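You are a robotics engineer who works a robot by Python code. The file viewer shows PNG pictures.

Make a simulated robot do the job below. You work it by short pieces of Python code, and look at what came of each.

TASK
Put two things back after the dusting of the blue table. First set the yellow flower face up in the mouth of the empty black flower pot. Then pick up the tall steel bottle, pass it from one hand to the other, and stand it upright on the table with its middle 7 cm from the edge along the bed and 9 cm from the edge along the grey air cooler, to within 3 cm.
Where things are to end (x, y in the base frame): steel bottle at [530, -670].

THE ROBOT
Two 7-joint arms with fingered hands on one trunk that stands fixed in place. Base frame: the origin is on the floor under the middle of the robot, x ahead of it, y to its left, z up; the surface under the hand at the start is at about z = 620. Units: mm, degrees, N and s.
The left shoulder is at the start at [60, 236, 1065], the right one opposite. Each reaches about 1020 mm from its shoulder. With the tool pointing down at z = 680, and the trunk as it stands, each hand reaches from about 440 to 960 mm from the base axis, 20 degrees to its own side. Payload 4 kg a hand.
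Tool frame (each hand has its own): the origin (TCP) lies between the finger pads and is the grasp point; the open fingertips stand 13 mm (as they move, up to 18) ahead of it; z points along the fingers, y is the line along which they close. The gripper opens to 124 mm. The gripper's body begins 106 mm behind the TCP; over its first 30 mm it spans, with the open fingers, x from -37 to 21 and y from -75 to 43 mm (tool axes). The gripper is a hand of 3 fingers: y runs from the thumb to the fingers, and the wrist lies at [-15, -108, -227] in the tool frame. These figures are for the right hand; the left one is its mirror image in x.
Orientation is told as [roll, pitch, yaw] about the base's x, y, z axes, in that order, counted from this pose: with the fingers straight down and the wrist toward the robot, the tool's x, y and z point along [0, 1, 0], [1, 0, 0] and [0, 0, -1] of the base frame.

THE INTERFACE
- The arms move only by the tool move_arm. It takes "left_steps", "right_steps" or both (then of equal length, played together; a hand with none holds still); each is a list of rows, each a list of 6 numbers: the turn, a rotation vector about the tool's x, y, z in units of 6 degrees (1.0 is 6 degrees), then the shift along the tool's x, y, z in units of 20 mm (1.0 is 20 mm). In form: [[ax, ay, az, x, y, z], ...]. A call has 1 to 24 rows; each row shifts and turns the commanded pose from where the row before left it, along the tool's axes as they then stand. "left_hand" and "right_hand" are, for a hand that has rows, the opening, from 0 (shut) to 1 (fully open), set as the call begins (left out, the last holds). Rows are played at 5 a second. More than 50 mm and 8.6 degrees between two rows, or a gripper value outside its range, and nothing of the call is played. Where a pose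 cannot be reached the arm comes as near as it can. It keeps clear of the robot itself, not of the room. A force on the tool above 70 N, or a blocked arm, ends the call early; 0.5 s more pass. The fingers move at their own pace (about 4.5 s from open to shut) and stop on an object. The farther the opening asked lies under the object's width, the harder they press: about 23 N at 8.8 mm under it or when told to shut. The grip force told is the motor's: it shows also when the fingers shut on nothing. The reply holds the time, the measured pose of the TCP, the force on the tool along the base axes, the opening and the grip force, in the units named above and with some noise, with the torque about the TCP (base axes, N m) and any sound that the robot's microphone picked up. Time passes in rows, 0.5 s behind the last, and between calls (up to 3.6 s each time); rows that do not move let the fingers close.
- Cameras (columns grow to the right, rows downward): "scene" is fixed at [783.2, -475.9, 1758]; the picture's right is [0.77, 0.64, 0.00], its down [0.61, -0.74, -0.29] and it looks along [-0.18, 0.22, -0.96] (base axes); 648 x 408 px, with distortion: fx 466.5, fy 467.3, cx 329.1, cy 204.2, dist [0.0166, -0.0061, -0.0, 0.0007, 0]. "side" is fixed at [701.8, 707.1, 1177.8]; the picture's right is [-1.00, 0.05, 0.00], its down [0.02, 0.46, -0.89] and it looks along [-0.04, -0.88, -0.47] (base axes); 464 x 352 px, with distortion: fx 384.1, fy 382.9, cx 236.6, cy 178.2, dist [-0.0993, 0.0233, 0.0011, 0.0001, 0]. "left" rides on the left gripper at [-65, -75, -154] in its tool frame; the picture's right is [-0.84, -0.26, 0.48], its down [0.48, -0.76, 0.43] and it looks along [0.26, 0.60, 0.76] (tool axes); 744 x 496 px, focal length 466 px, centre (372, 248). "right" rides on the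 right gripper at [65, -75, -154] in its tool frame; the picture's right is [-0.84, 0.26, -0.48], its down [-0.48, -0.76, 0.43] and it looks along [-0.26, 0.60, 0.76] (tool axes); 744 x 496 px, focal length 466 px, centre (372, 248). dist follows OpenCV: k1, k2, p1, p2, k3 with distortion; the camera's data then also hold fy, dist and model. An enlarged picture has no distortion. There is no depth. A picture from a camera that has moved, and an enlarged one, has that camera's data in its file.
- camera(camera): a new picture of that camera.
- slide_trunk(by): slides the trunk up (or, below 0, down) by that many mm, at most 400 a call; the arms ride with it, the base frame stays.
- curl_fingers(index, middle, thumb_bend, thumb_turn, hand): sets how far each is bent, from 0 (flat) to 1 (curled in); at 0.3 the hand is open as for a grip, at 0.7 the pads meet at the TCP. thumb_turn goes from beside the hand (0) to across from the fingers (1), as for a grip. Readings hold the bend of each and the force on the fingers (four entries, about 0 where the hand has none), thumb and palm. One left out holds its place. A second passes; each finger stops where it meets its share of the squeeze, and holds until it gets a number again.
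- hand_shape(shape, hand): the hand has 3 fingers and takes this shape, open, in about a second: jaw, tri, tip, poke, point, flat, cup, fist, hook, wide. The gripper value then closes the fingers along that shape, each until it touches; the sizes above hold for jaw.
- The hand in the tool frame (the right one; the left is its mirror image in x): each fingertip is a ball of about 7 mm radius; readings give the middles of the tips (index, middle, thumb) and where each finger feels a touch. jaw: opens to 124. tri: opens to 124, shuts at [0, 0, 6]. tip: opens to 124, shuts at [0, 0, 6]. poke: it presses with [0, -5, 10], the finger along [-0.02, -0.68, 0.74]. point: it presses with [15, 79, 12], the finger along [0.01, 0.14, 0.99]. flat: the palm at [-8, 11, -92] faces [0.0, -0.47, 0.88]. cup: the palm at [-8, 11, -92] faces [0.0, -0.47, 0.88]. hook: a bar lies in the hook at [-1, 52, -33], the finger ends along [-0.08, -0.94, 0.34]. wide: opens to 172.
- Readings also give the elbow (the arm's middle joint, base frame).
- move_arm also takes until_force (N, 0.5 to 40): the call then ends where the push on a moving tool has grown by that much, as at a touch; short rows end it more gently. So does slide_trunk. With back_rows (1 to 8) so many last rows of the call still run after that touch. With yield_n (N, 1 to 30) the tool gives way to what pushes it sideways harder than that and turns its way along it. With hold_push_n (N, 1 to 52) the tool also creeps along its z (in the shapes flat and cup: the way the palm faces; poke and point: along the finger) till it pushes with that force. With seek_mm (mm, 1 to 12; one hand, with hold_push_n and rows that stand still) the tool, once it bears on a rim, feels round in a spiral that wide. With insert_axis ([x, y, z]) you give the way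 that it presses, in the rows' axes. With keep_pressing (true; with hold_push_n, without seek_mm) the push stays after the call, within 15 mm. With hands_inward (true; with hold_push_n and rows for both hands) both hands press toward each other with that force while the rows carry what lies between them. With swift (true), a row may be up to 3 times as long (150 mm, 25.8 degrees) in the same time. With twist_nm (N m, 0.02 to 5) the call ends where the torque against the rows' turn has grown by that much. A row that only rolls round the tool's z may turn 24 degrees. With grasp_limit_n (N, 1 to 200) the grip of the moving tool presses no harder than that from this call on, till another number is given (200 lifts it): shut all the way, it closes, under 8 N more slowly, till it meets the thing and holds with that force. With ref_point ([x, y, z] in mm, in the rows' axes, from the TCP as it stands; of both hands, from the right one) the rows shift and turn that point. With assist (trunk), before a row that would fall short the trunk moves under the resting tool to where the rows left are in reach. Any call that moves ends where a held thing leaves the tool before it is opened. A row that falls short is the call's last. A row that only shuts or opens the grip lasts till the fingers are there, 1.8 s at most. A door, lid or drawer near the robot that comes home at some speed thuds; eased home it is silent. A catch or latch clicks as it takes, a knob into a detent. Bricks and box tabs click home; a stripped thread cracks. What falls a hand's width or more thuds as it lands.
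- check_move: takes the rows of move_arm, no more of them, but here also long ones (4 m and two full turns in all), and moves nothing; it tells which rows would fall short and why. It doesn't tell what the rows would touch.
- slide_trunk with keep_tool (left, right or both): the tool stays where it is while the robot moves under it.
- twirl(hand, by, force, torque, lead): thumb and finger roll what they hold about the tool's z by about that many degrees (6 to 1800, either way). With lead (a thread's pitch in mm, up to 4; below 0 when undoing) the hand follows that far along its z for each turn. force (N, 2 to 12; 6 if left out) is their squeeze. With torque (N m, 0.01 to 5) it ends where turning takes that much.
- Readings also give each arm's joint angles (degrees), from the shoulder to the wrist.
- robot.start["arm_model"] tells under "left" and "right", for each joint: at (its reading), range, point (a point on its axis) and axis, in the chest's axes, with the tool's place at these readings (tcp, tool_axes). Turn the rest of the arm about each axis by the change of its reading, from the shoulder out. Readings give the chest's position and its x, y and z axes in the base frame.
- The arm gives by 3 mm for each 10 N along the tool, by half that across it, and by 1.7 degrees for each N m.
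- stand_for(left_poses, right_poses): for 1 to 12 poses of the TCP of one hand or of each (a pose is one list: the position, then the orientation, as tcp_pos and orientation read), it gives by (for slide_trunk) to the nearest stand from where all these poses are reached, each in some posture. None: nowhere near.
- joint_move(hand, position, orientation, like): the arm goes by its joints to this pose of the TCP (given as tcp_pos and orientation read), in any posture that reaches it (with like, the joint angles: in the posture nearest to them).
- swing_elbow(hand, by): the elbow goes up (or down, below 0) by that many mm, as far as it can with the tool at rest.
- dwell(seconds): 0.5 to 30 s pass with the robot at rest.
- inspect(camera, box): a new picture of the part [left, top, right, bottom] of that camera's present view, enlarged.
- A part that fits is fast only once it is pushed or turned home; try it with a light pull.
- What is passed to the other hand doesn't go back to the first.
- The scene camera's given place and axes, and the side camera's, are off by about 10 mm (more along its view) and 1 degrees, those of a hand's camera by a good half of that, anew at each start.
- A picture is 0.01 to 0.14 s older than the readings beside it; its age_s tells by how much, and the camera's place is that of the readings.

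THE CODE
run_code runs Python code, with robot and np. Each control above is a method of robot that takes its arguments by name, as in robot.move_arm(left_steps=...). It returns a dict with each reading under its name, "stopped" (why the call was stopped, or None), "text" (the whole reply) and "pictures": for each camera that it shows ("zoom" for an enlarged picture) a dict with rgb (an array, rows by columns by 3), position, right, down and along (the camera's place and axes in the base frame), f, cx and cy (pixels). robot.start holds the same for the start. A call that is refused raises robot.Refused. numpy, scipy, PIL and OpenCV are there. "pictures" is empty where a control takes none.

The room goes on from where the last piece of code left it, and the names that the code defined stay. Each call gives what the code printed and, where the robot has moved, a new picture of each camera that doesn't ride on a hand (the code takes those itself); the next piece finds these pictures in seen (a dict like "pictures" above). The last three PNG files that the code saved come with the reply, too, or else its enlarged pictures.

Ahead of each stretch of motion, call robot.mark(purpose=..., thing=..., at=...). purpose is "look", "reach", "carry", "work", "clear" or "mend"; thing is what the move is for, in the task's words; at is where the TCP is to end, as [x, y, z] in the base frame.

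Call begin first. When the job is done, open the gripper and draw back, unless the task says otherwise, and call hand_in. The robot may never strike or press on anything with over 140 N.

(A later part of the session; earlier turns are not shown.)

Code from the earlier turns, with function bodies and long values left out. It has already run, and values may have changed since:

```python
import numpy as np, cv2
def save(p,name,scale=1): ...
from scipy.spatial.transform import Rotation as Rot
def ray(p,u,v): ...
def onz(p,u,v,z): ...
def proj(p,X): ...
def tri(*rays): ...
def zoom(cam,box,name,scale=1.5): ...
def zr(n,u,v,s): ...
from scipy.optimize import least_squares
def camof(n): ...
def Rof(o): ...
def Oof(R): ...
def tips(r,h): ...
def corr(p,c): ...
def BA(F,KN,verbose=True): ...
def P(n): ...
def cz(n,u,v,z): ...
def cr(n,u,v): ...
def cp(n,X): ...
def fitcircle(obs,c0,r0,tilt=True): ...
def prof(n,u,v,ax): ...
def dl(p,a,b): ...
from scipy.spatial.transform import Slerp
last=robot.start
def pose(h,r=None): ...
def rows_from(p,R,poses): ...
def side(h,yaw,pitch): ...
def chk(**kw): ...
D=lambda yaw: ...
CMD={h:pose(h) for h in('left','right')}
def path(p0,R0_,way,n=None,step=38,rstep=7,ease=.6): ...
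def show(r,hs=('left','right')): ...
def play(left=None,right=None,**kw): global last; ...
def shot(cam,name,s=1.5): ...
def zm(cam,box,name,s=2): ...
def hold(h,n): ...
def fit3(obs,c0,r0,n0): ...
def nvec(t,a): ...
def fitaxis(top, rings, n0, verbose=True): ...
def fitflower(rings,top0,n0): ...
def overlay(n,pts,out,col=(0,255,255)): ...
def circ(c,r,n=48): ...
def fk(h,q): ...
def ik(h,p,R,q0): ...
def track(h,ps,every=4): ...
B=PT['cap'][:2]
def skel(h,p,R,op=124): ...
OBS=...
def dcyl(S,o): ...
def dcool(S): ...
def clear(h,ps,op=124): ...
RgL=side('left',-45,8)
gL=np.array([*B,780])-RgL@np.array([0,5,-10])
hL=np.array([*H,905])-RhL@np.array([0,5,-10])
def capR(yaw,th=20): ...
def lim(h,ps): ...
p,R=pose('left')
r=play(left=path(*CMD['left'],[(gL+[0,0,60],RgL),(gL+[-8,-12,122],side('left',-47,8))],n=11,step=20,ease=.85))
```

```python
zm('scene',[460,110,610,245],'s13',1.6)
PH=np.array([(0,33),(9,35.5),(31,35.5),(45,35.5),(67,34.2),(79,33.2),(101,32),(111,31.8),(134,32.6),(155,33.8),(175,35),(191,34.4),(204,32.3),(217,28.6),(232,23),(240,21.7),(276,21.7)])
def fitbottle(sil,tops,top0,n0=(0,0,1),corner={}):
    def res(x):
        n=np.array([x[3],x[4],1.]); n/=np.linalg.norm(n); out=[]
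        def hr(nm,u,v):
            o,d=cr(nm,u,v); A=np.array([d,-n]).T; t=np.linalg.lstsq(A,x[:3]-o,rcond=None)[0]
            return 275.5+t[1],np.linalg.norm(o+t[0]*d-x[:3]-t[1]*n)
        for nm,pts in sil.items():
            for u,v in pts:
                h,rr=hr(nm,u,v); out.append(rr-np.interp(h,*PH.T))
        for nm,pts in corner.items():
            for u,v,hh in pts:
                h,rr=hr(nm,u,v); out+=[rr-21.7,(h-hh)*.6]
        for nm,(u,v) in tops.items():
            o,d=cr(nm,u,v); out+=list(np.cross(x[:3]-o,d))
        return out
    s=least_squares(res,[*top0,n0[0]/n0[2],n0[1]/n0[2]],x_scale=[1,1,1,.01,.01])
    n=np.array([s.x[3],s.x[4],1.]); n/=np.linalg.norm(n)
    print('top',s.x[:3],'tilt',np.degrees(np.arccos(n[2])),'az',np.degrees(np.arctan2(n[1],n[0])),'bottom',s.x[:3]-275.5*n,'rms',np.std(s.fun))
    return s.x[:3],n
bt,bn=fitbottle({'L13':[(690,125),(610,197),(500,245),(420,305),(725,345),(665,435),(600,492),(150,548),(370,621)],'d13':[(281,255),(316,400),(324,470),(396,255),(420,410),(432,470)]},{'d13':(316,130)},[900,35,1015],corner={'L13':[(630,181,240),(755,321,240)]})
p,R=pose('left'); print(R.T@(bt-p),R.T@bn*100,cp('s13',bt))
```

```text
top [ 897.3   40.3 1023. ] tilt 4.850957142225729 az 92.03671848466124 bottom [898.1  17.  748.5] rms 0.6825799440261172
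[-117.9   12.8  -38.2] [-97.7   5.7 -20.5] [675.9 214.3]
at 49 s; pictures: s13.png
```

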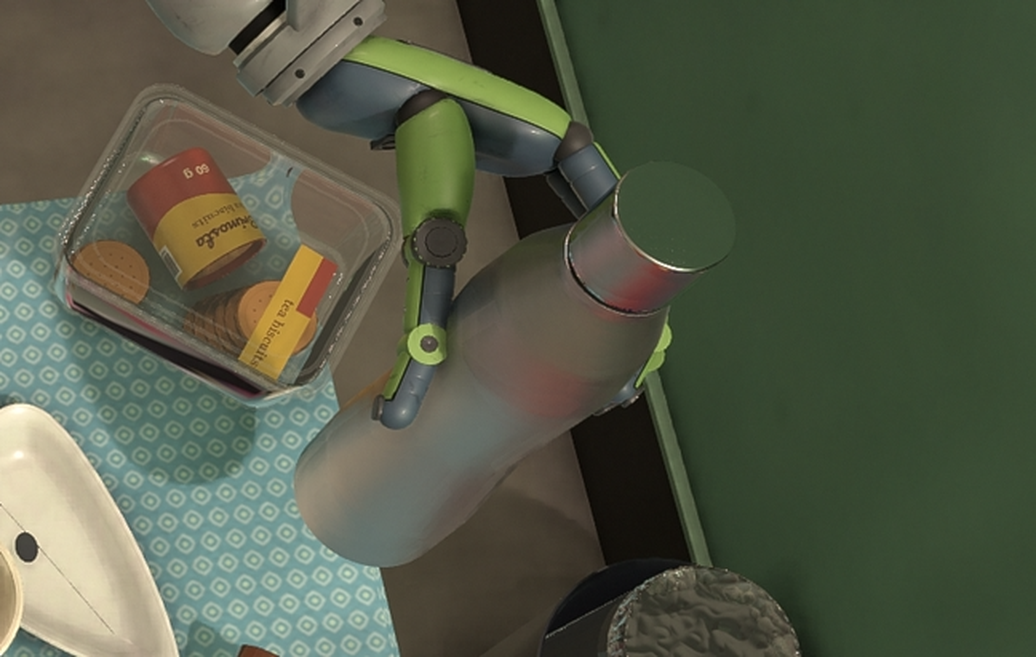

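```python
def align(a,b):
    v=np.cross(a,b); s=np.linalg.norm(v); return Rot.from_rotvec(v/max(s,1e-9)*np.arctan2(s,a@b)).as_matrix()
p,R=pose('left'); tL=R.T@(bt-p); nL=R.T@bn
UP=np.array([0,0,1.])
R1=side('left',-80,8); RhL=align(R1@nL,UP)@R1
HT=np.array([700,-200,1018.]); hL=HT-RhL@tL
Rm=Slerp([0,1],Rot.from_matrix([CMD['left'][1],RhL]))(.5).as_matrix()
psL=path(*CMD['left'],[((CMD['left'][0]+hL)/2+[-15,15,14],Rm),(hL,RhL)],n=18,ease=.9)
RhR=capR(5,21); preR=HT+[-4,0,58]
psR=path(*CMD['right'],[([590,-350,1062],capR(2.5,11)),(preR,RhR)],n=18,ease=.8)
print(lim('left',psL),lim('right',psR))
def gap(a,b): return (np.linalg.norm(a[:,None,:3]-b[None,:,:3],axis=2)-a[:,None,3]-b[None,:,3]).min()
def bsk(p,R,t,n): return np.array([[*(p+R@(t-n*d)),np.interp(275.5-d,*PH.T)] for d in np.linspace(8,262,14)])
g1=min(gap(skel('left',*a,80),skel('right',*b,100)) for a,b in zip(psL,psR)); g2=min(gap(bsk(*a,tL,nL),skel('right',*b,90)) for a,b in zip(psL,psR))
g3=gap(skel('left',hL,RhL,124),skel('right',HT+[0,0,-23],RhR,90))
print(g1,g2,g3,clear('right',psR),min(dcyl(bsk(*a,tL,nL),np.array(OBS['mugB'])) for a in psL))
t=robot.check_move(left_steps=rows_from(*CMD['left'],psL+[psL[-1]]),right_steps=rows_from(*CMD['right'],psR+[(HT+[0,0,-23],RhR)]))['text']; print(t)
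if t.startswith('every row') and min(g1,g2,g3)>15:
    robot.mark(purpose='carry',thing='steel bottle',at=[float(v) for v in hL])
    r=play(left=psL,right=psR,right_hand=0.7)
    shot('left','L14',1.3); shot('right','R14',1.3); zm('side',[130,0,360,220],'d14',2.2)
```

```text
(np.float64(31.7), np.float64(3.5), 18) (np.float64(35.6), np.float64(2.2), 18)
99.90707455104561 35.491512763698196 51.37956550261303 {'bottle': 296, 'box': 424, 'mugB': 334, 'mugG': 286, 'pot': 233, 'jug': 146, 'cups': 273, 'gl': 268, 'cooler': 133} 10.56939504089565
every row is in reach
left fingertips at the last pose, as now bent (base frame): [[737.0, -213.0, 903.0], [737.0, -209.0, 887.0], [652.0, -228.0, 889.0]]
right fingertips at the last pose, as now bent (base frame): [[764.0, -185.0, 1017.0], [765.0, -202.0, 1017.0], [635.0, -205.0, 970.0]]
t 54.2 stopped None
left tcp_pos=[696.7, -212.4, 893.9] orientation=[-78.3, -3.1, 9.9] contact_force=[-0.3, -1.0, -2.0] ft_torque=[-0.02, 0.02, 0.01] gripper_width=78.8 grip_force=22.6 finger forces=[14.9, 7.3, 0.1, 0.0, 22.1, 0.1] fingertips=[[-7.2, 39.1, 5.8], [9.1, 39.9, 4.5], [1.0, -47.8, 7.5]] joint angles=[-32.9, 67.5, -15.8, 97.8, -18.4, -58.4, 84.6] elbow=[389.5, 90.2, 1240.2]
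right tcp_pos=[694.4, -199.3, 1078.0] orientation=[-0.2, -20.9, 5.2] contact_force=[-0.6, 0.1, 0.5] ft_torque=[-0.02, -0.05, 0.02] gripper_width=86.6 grip_force=0.0 finger forces=[0.1, 0.0, 0.0, 0.1, 0.0, 0.0] fingertips=[[8.2, 49.5, 4.9], [-9.4, 50.5, 4.8], [-0.1, -52.0, 4.5]] joint angles=[1.0, 15.3, 11.4, 113.2, -110.2, 17.6, 94.0] elbow=[202.8, -360.4, 1417.0]
{'left_touch': [[-7.9, 36.3, 4.8], [9.6, 35.3, 3.9], [-2.0, -26.5, -16.8]], "left joints allow a turn about the tool's z of": [340.0, -190.0], "right joints allow a turn about the tool's z of": [200.0, -10.0]} chest [2.4, -1.1, 1064.3]
at 54 s; pictures: scene, side, L14.png, R14.png, d14.png
```

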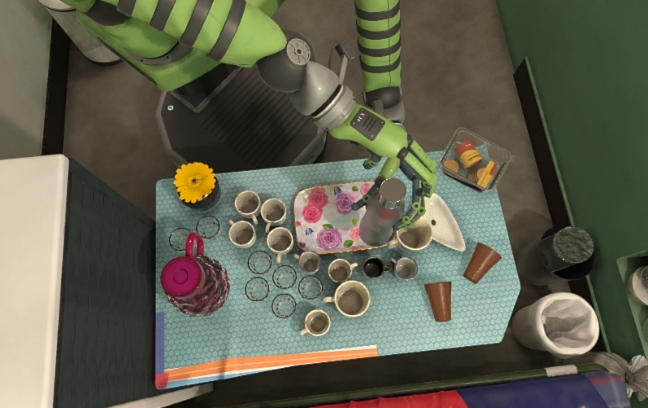

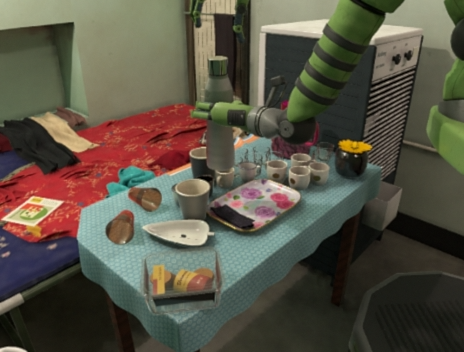

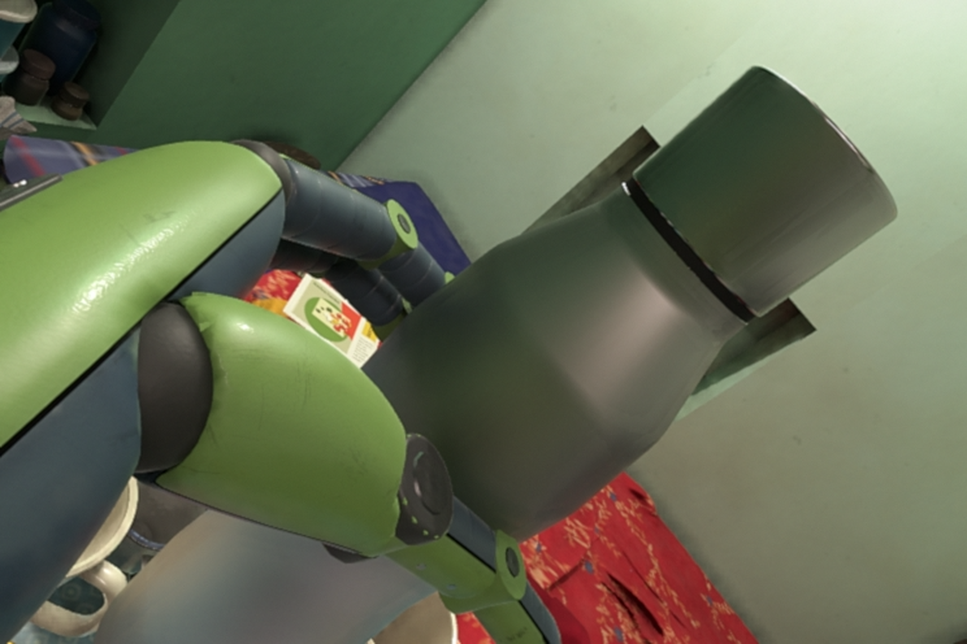

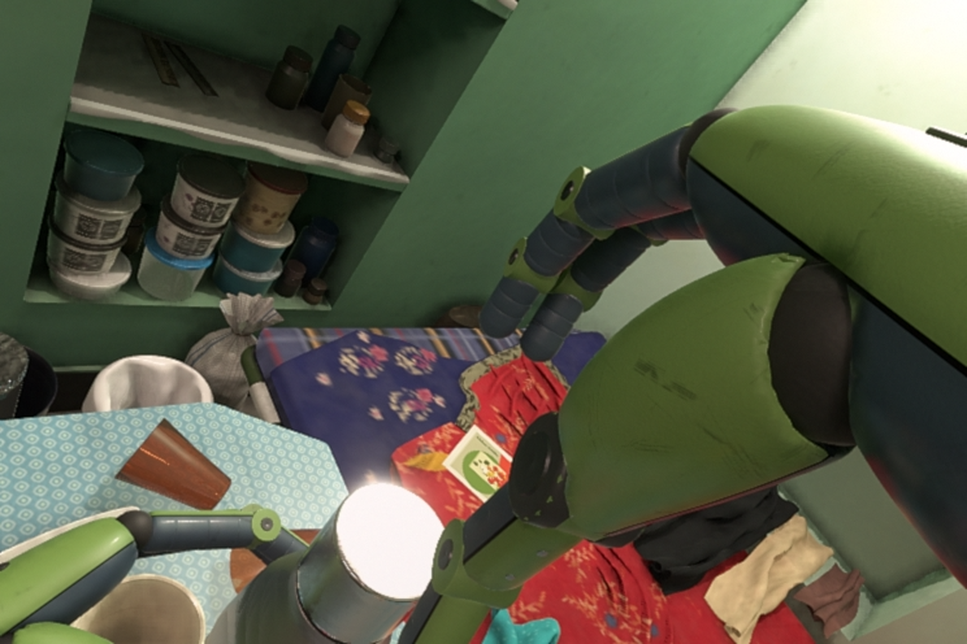

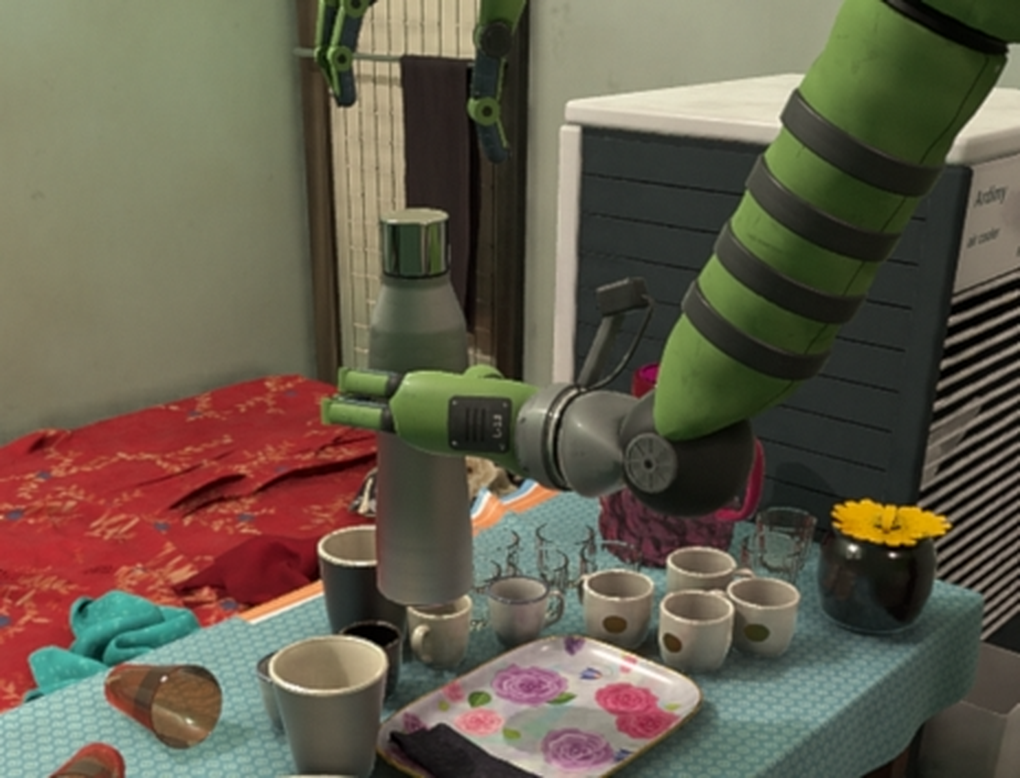

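```python
zm('scene',[325,150,455,260],'s14',1.6)
bt,bn=fitbottle({'L14':[(690,125),(605,197),(500,245),(420,305),(722,343),(665,432),(600,490),(150,549),(370,619)],'d14':[(370,340),(377,500),(376,560),(467,340),(468,500),(472,560)],'R14':[(320,535),(265,569),(225,612)]},{'d14':(414,215),'R14':(391,541)},[700,-200,1018],corner={'L14':[(626,181,240),(751,319,240)]})
print(cp('s14',bt),cp('s14',tips(last,'right')),cp('d14',tips(last,'right')))
p,R=pose('left'); print(R.T@(bt-p),R.T@bn*100)
e=np.array([np.cos(np.radians(5)),np.sin(np.radians(5)),0])
gR=bt-3*e-23*bn
print(gR,chk(right=[(gR,RhR),([670,-400,1005],capR(-18,21)),([610,-590,1000],capR(-45,21)),([528,-665,960],capR(-55,21)),([528,-665,872],capR(-55,21))]))
```

```text
top [ 701.2 -198.6 1015.7] tilt 0.4419321464746482 az 21.99549575493213 bottom [ 699.2 -199.4  740.2] rms 1.0785129049545088
[536.  241.8] [[727.  204.2]
 [696.  259.2]
 [386.6  93.2]] [[345.7  94.9]
 [342.9  91.2]
 [495.6 151.4]]
[-116.1   13.4  -37.2] [-97.7   6.2 -20.4]
[ 698.1 -198.9  992.7] every row is in reach
right fingertips at the last pose, as now bent (base frame): [[562.0, -699.0, 884.0], [548.0, -709.0, 884.0], [501.0, -625.0, 848.0]]
at 54 s; pictures: scene, side, s14.png
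```

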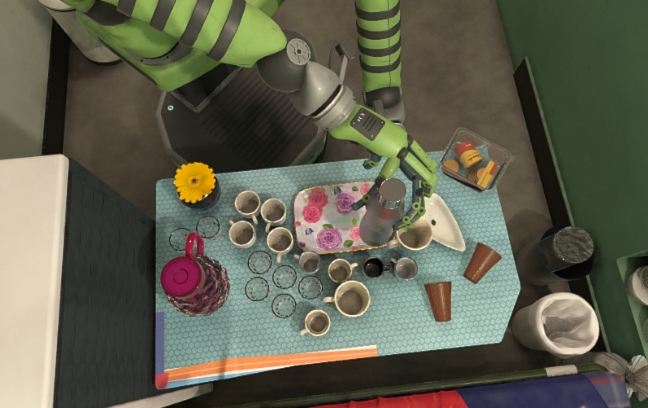

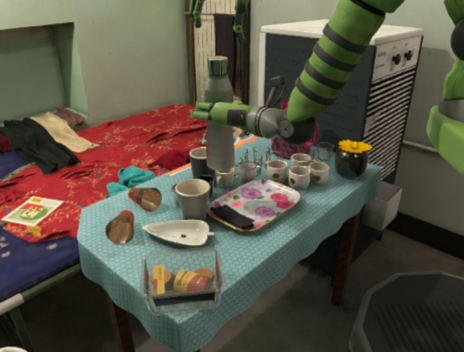

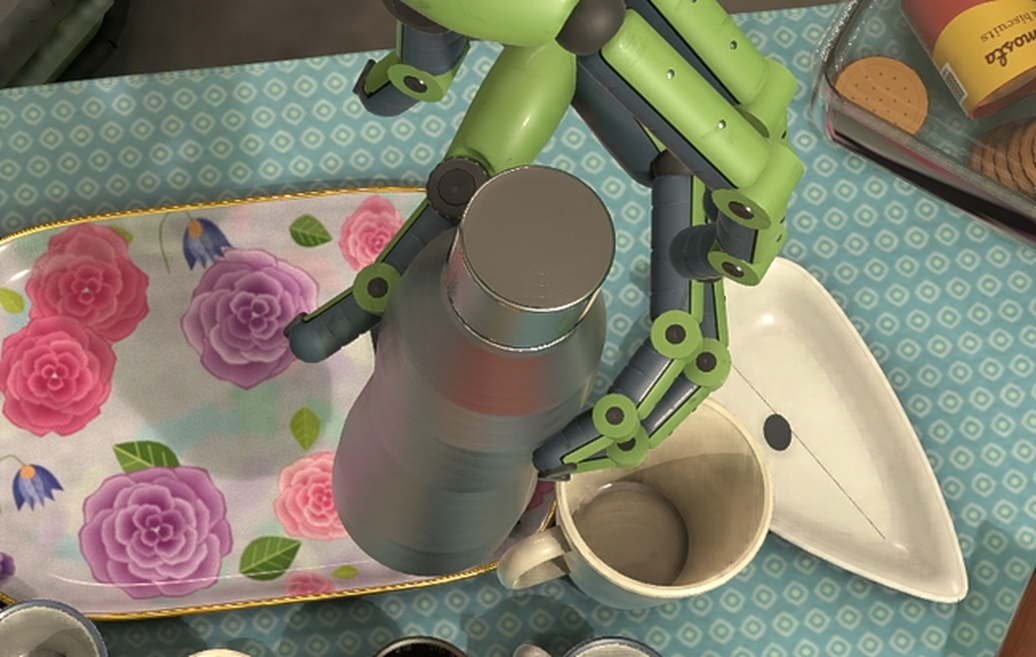

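```python
robot.mark(purpose='reach',thing='steel bottle',at=[float(v) for v in gR])
r=play(right=path(*CMD['right'],[(gR+[1,0,-1],RhR)],n=8),right_hand=0.56)
zm('side',[165,0,285,110],'d15',2.2); shot('right','R15',1.3); shot('left','L15',1.3)
```

```text
t 56.1 stopped None
right tcp_pos=[696.2, -198.7, 993.7] orientation=[-0.2, -20.9, 5.2] contact_force=[-0.5, 0.1, -0.6] ft_torque=[-0.01, -0.03, -0.01] gripper_width=70.9 grip_force=0.1 finger forces=[0.0, 0.1, 0.0, 0.0, 0.0, 0.0] fingertips=[[7.8, 42.5, 5.0], [-8.8, 41.7, 4.4], [-0.2, -43.6, 6.0]] joint angles=[11.3, 23.4, 19.9, 117.5, -137.5, 24.9, 117.3] elbow=[250.2, -378.3, 1385.1]
{'left_touch': [[-7.8, 36.4, 4.1], [9.6, 35.7, 4.5], [-1.9, -26.6, -18.1]], "right joints allow a turn about the tool's z of": [210.0, -230.0]} chest [2.5, -1.2, 1064.3]
at 56 s; pictures: scene, side, d15.png, R15.png, L15.png
```

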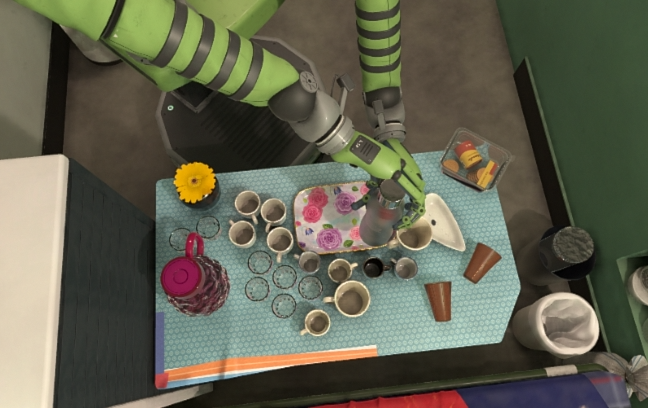

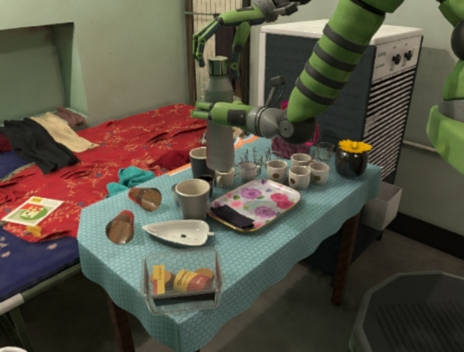

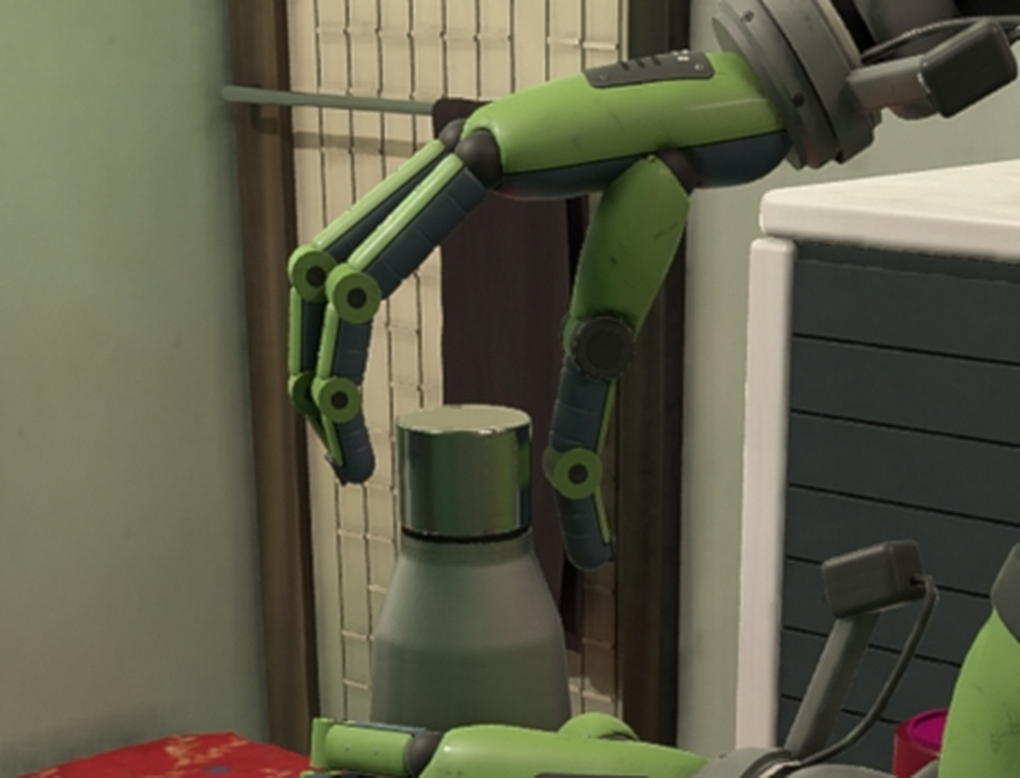

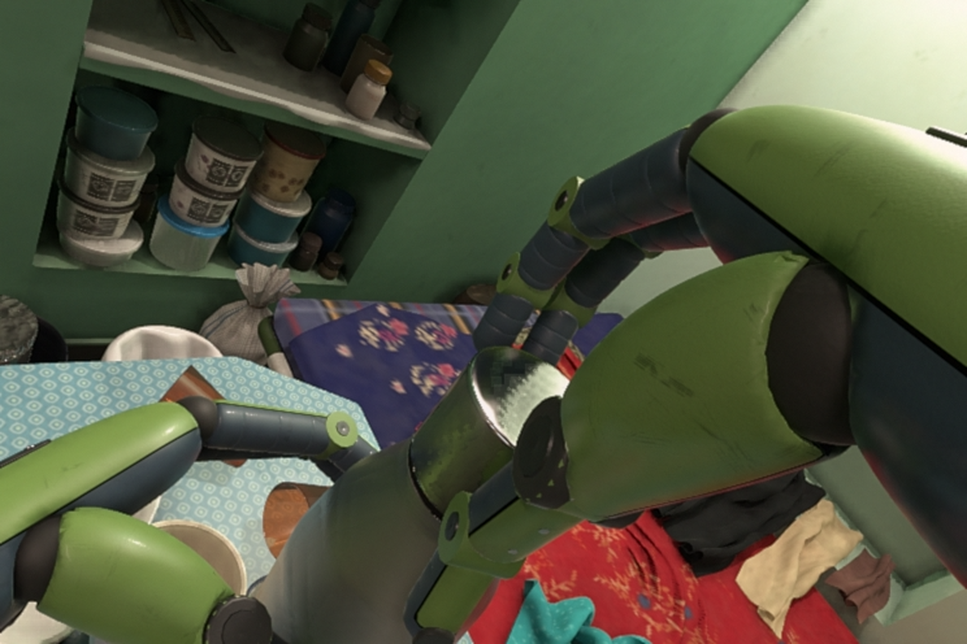

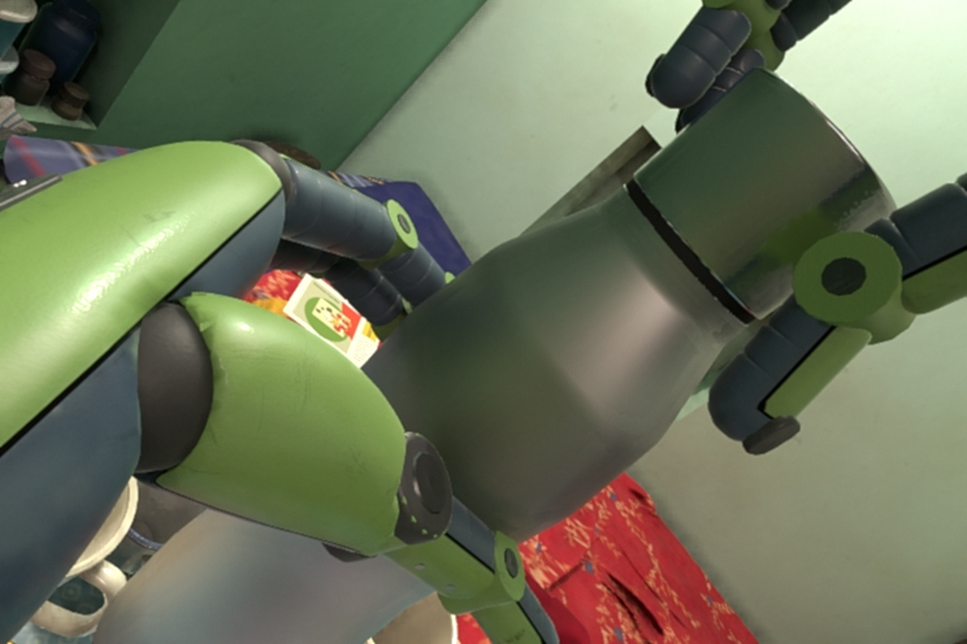

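```python
r=play(right=hold('right',6),right_hand=0.22)
show(r,['left'])
zm('side',[165,0,285,110],'d16',2.2); shot('right','R16',1.3); shot('left','L16',1.3)
```

```text
t 58.0 stopped None
right tcp_pos=[696.1, -198.7, 993.7] orientation=[-0.2, -20.9, 5.2] contact_force=[-1.2, -0.7, 0.2] ft_torque=[0.0, -0.01, -0.07] gripper_width=46.6 grip_force=23.3 finger forces=[14.7, 10.2, 0.0, 0.0, 24.7, 0.0] fingertips=[[8.0, 30.1, 5.0], [-9.3, 30.9, 5.0], [0.0, -29.2, 7.0]] joint angles=[11.3, 23.4, 20.0, 117.5, -137.5, 25.1, 117.4] elbow=[249.8, -380.3, 1384.4]
{'left_mean force': [-0.13, -0.36, -1.49], 'left_touch': [[-7.2, 35.9, 4.5], [8.7, 35.2, 3.9], [-2.3, -27.6, -18.5]], 'right_mean force': [0.1, 0.09, 0.08], 'right_touch': [[6.8, 26.4, 3.1], [-8.0, 27.1, 3.3], [1.3, -10.8, -16.2]], "right joints allow a turn about the tool's z of": [210.0, -230.0]} chest [2.4, -1.1, 1064.3]
t 58.0 stopped None
left tcp_pos=[696.7, -212.5, 894.2] orientation=[-78.2, -3.0, 10.1] contact_force=[-0.2, -0.8, -1.2] ft_torque=[0.0, 0.06, 0.03] gripper_width=78.7 grip_force=23.5 finger forces=[14.9, 7.0, 0.1, 0.0, 21.5, 0.0] fingertips=[[-7.2, 39.1, 5.8], [9.1, 39.9, 4.5], [0.6, -48.3, 5.7]] joint angles=[-32.9, 67.5, -15.8, 97.8, -18.3, -58.3, 84.6] elbow=[381.8, 88.4, 1240.2]
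{'left_mean force': [-0.13, -0.36, -1.49], 'left_touch': [[-7.2, 35.9, 4.5], [8.7, 35.2, 3.9], [-2.3, -27.6, -18.5]], 'right_mean force': [0.1, 0.09, 0.08], 'right_touch': [[6.8, 26.4, 3.1], [-8.0, 27.1, 3.3], [1.3, -10.8, -16.2]], "right joints allow a turn about the tool's z of": [210.0, -230.0]} chest [2.4, -1.1, 1064.3]
at 58 s; pictures: scene, side, d16.png, R16.png, L16.png
```

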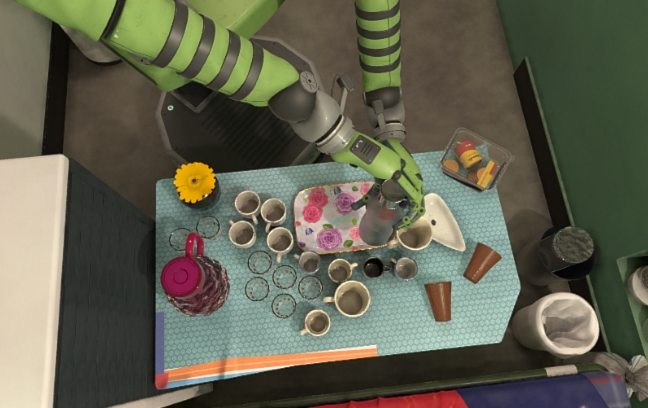

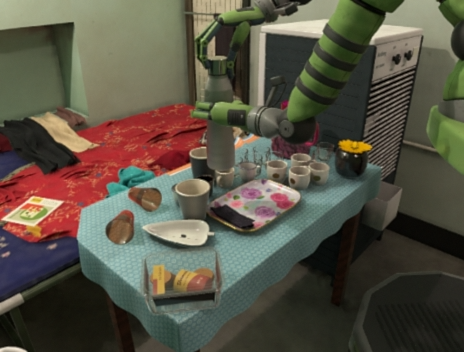

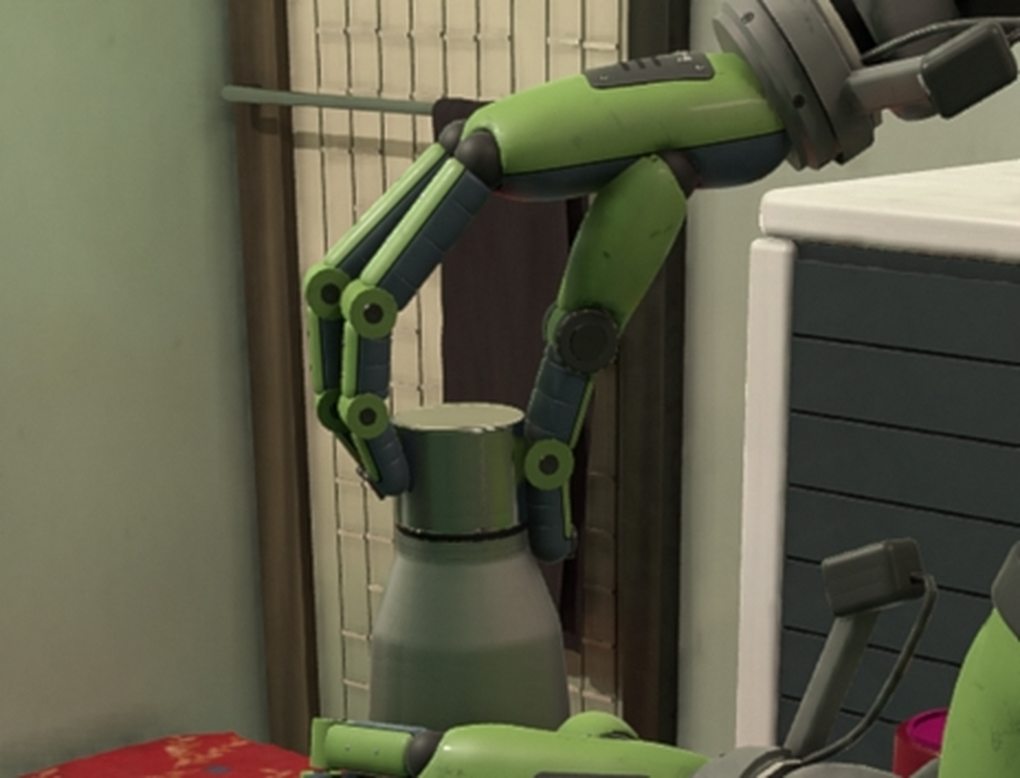

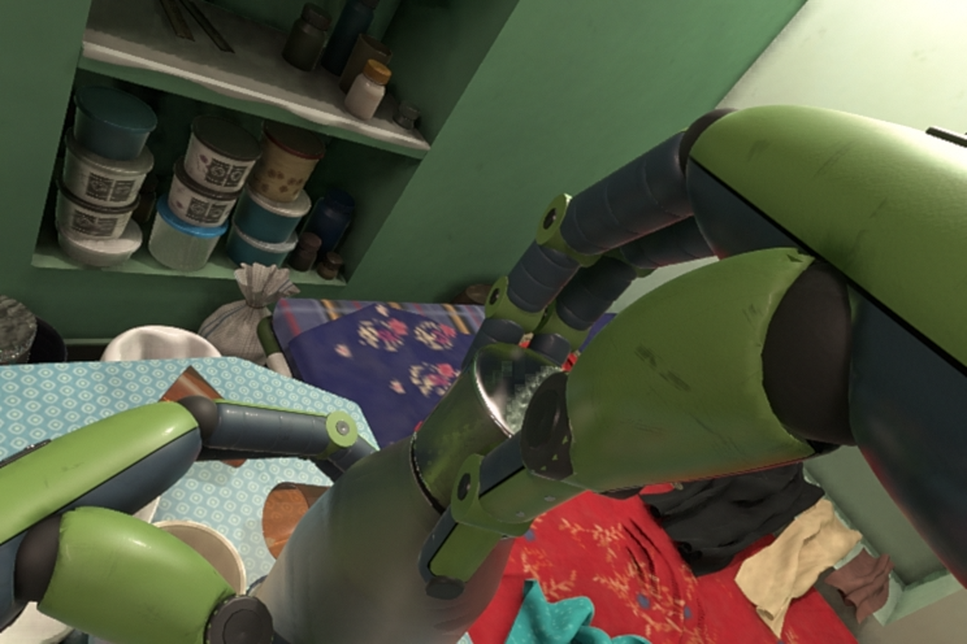

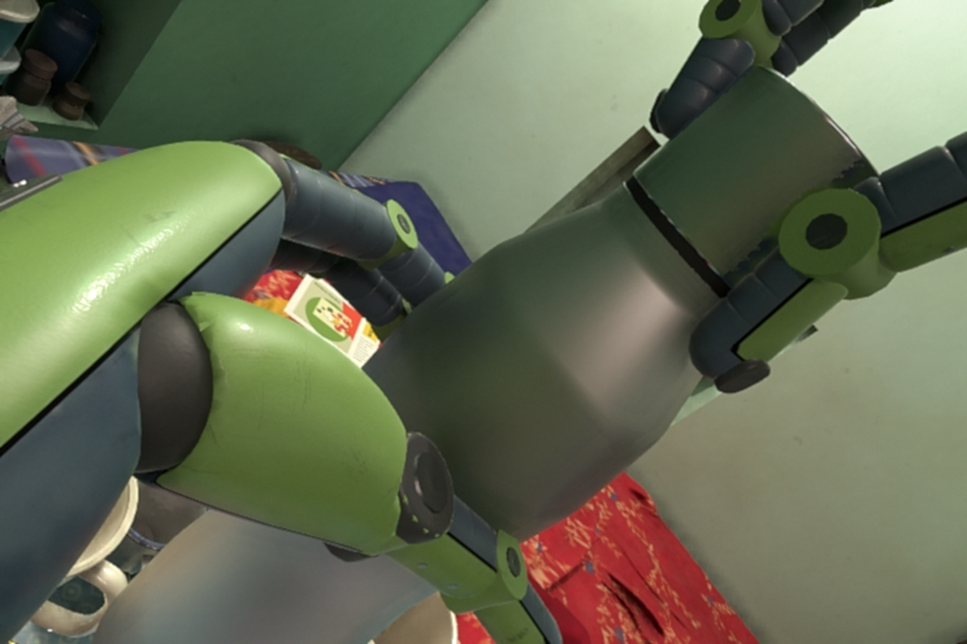

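```python
p,R=CMD['left']; zb=R[:,2]*[1,1,0]; zb/=np.linalg.norm(zb); outL=p-125*zb
robot.mark(purpose='clear',thing='steel bottle',at=[float(v) for v in outL])
r=play(left=hold('left',6),left_hand=0.95)
if r['left_gripper_width']>97 and r['right_gripper_width']>38:
    r=play(left=path(p,R,[(outL,R)],n=8))
show(r,['right'])
zm('side',[140,0,320,200],'d17',2.2); shot('right','R17',1.3); shot('left','L17',1.3)
```

```text
t 60.4 stopped None
left tcp_pos=[696.6, -212.4, 894.3] orientation=[-78.2, -3.1, 10.0] contact_force=[-0.3, 0.0, -0.4] ft_torque=[0.02, -0.03, 0.01] gripper_width=115.0 grip_force=0.0 finger forces=[0.0, 0.1, 0.0, 0.1, 0.0, 0.1] fingertips=[[-7.6, 65.4, 5.9], [9.2, 65.5, 5.1], [-0.4, -66.8, 3.3]] joint angles=[-32.9, 67.5, -15.9, 97.8, -18.4, -58.4, 84.6] elbow=[388.4, 90.0, 1239.8]
{'left_mean force': [0.19, -0.04, -0.13], 'right_mean force': [-0.06, -0.01, 0.05], 'right_touch': [[6.2, 25.8, 2.9], [-7.6, 27.0, 2.4], [2.4, -12.0, -14.6]], "left joints allow a turn about the tool's z of": [340.0, -190.0]} chest [2.4, -1.1, 1064.3]
t 62.5 stopped None
left tcp_pos=[674.0, -90.3, 894.2] orientation=[-78.2, -3.1, 10.1] contact_force=[0.3, -0.5, 0.0] ft_torque=[-0.03, 0.0, -0.06] gripper_width=115.0 grip_force=0.1 finger forces=[0.1, 0.1, 0.1, 0.0, 0.0, 0.0] fingertips=[[-7.6, 65.4, 5.9], [9.2, 65.5, 5.1], [-0.4, -66.8, 3.3]] joint angles=[-26.3, 60.7, -21.5, 110.7, -29.3, -68.6, 87.3] elbow=[391.9, 149.7, 1269.3]
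{'right_touch': [[8.1, 26.1, 3.1], [-7.8, 26.6, 4.7], [1.0, -11.9, -14.5]], "left joints allow a turn about the tool's z of": [330.0, -60.0]} chest [2.4, -0.8, 1064.3]
t 62.5 stopped None
right tcp_pos=[697.1, -197.3, 993.2] orientation=[-0.2, -20.9, 5.3] contact_force=[-0.1, 0.1, 0.4] ft_torque=[0.03, 0.0, 0.02] gripper_width=45.7 grip_force=22.9 finger forces=[13.5, 8.9, 0.0, 0.0, 21.8, 0.0] fingertips=[[9.2, 30.2, 5.1], [-8.8, 30.5, 6.4], [-0.5, -29.2, 8.4]] joint angles=[11.5, 23.4, 20.0, 117.5, -137.7, 25.0, 117.5] elbow=[251.3, -378.6, 1384.1]
{'right_touch': [[8.1, 26.1, 3.1], [-7.8, 26.6, 4.7], [1.0, -11.9, -14.5]], "left joints allow a turn about the tool's z of": [330.0, -60.0]} chest [2.4, -0.8, 1064.3]
at 63 s; pictures: scene, side, d17.png, R17.png, L17.png
```

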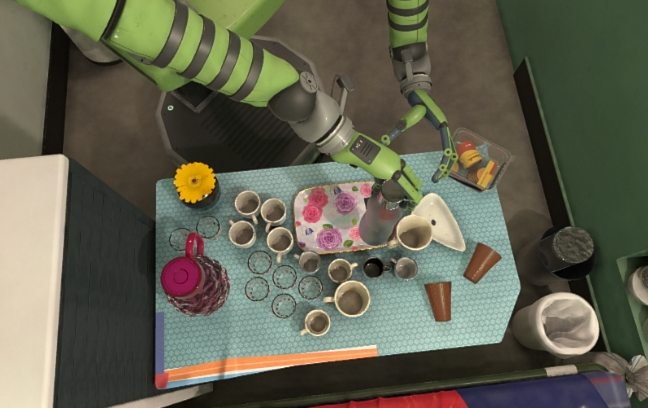

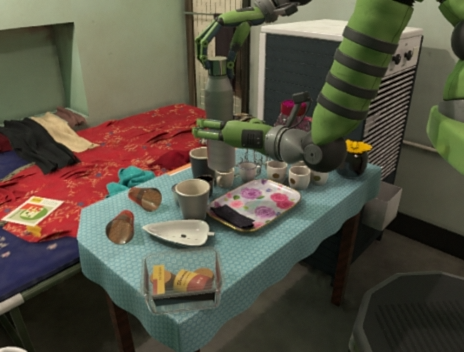

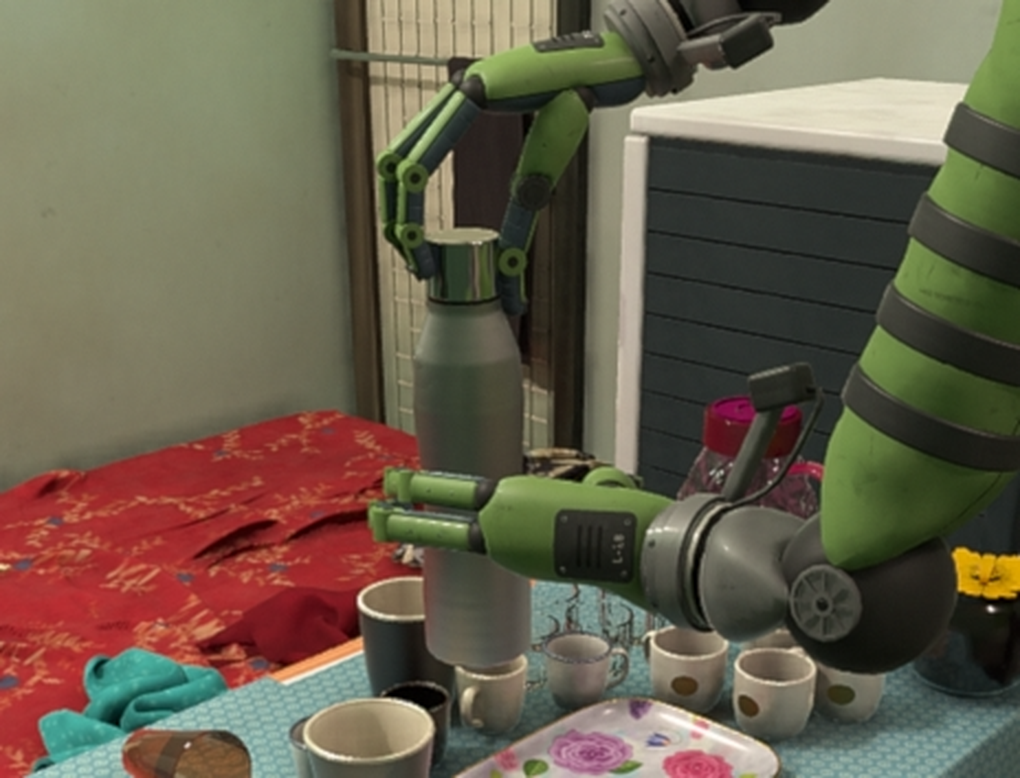

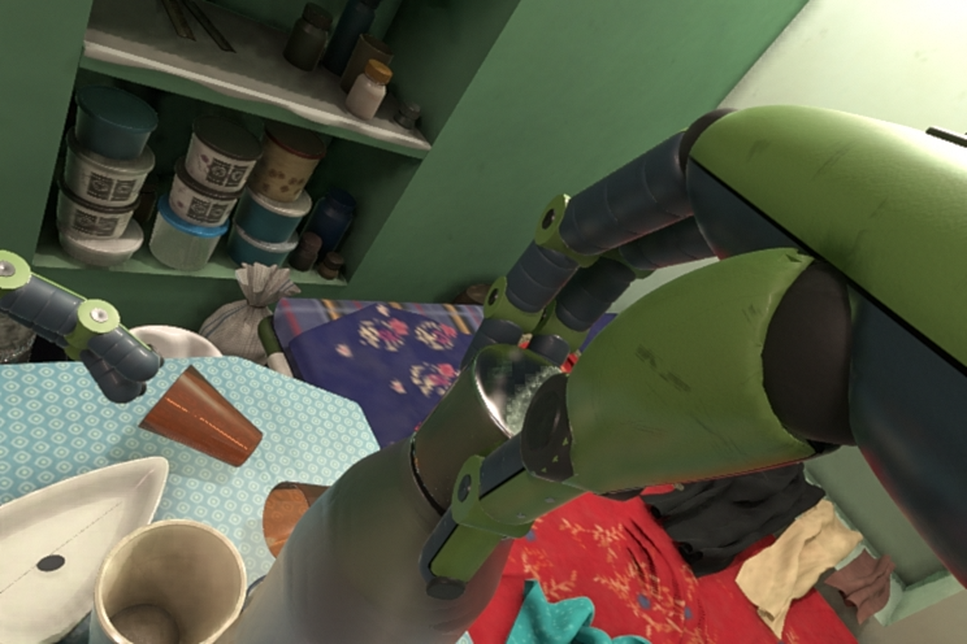

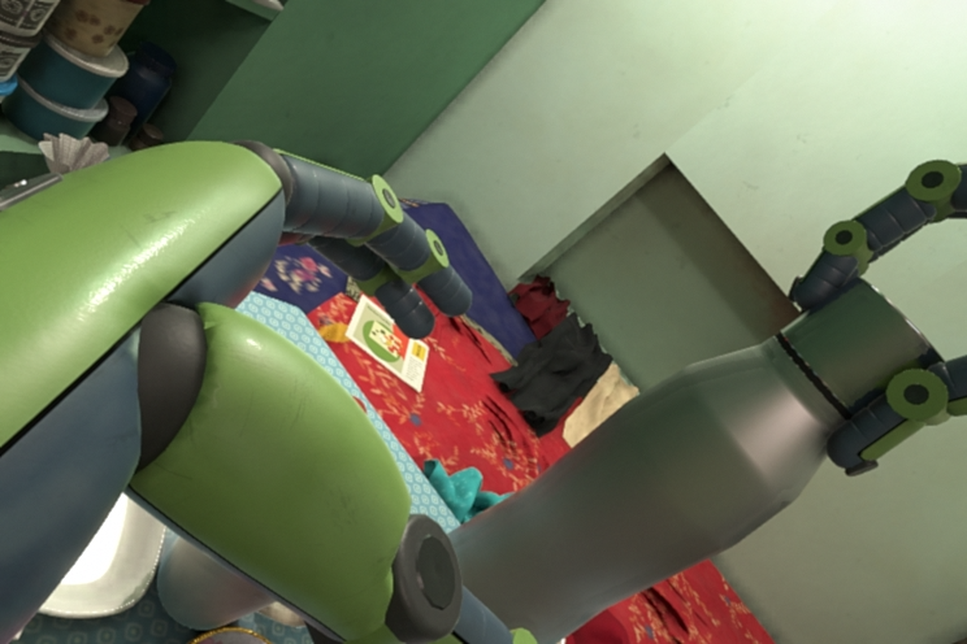

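```python
bt,bn=fitbottle({'L17':[(690,364),(640,396),(580,441),(500,502),(800,492),(750,535),(690,566),(600,613)],'d17':[(414,380),(424,570),(425,630),(522,380),(531,620)],'R17':[(445,402),(360,460),(310,510),(240,602)]},{'d17':(463,235)},[702,-199,1016],corner={'L17':[(777,336,240)]})
p,R=pose('right'); tR=R.T@(bt-p); nR=R.T@bn; print(tR,nR*100)
GOAL=np.array([528.,-665.])
R2=capR(-55,21); RpR=align(R2@nR,UP)@R2
def tcp_for(bot,R): return np.array(bot)+275.5*(R@nR)-R@tR
sl=Slerp([0,1],Rot.from_matrix([CMD['right'][1],RpR]))
way=[(tcp_for([660,-400,752],sl(.42).as_matrix()),sl(.42).as_matrix()),(tcp_for([592,-592,735],sl(.85).as_matrix()),sl(.85).as_matrix()),(tcp_for([534,-661,680],RpR),RpR),(tcp_for([*GOAL,645],RpR),RpR)]
psR=path(*CMD['right'],way,n=24,ease=.8,rstep=9)
print(lim('right',psR),clear('right',psR,50))
print({k:round(min(dcyl(bsk(*a,tR,nR),np.array(o)) for a in psR)) for k,o in OBS.items()})
for a in psR[12:]: print((a[0]+a[1]@(tR-275.5*nR)).round())
print(robot.check_move(right_steps=rows_from(*CMD['right'],psR))['text'])
track('right',psR)
zm('scene',[140,240,300,400],'s17',1.8)
overlay('s17',circ([*GOAL,620],35.5),'o.png')
```

```text
top [ 702.  -200.8 1016.3] tilt 1.2711066990155806 az -16.01013737445458 bottom [ 696.1 -199.1  740.8] rms 0.7567798724406027
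[ -4.   12.5 -19.9] [ -1.1  37.6 -92.7]
(np.float64(42.4), np.float64(5.2), 24) {'bottle': 265, 'box': 360, 'mugB': 258, 'mugG': 265, 'pot': 293, 'jug': 78, 'cups': 254, 'gl': 210, 'cooler': 63}
{'bottle': 247, 'box': 200, 'mugB': 15, 'mugG': 15, 'pot': 274, 'jug': 38, 'cups': 70, 'gl': 34}
[ 627. -511.  747.]
[ 613. -548.  742.]
[ 598. -580.  737.]
[ 582. -607.  730.]
[ 563. -631.  717.]
[ 547. -649.  702.]
[ 537. -658.  688.]
[ 533. -662.  676.]
[ 530. -664.  665.]
[ 529. -665.  657.]
[ 528. -665.  650.]
[ 528. -665.  645.]
every row is in reach
right fingertips at the last pose, as now bent (base frame): [[552.0, -678.0, 907.0], [538.0, -689.0, 906.0], [514.0, -640.0, 882.0]]
0 [ 698. -204.  992.] q [  12.   24.   20.  117. -138.   25.  118.] el [ 253. -381. 1383.] wr [ 518. -233. 1165.] 0.0
4 [ 692. -245.  997.] q [  14.   21.   19.  118. -137.   26.  119.] el [ 237. -386. 1390.] wr [ 510. -258. 1170.] 0.0
8 [ 671. -352. 1004.] q [  18.   16.   15.  120. -134.   29.  121.] el [ 203. -397. 1401.] wr [ 491. -320. 1176.] 0.0
12 [ 628. -507.  999.] q [  25.   13.    8.  119. -130.   32.  124.] el [ 177. -411. 1404.] wr [ 468. -414. 1170.] 0.0
16 [ 564. -626.  969.] q [  33.   14.    3.  119. -133.   35.  131.] el [ 171. -429. 1396.] wr [ 435. -493. 1139.] 0.0
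20 [ 531. -658.  918.] q [  38.   18.    2.  120. -141.   40.  141.] el [ 187. -451. 1377.] wr [ 414. -514. 1088.] 0.0
23 [ 529. -660.  897.] q [  39.   20.    2.  121. -144.   42.  145.] el [ 196. -459. 1367.] wr [ 412. -516. 1067.] 0.0
at 63 s; pictures: scene, side, s17.png, o.png
```

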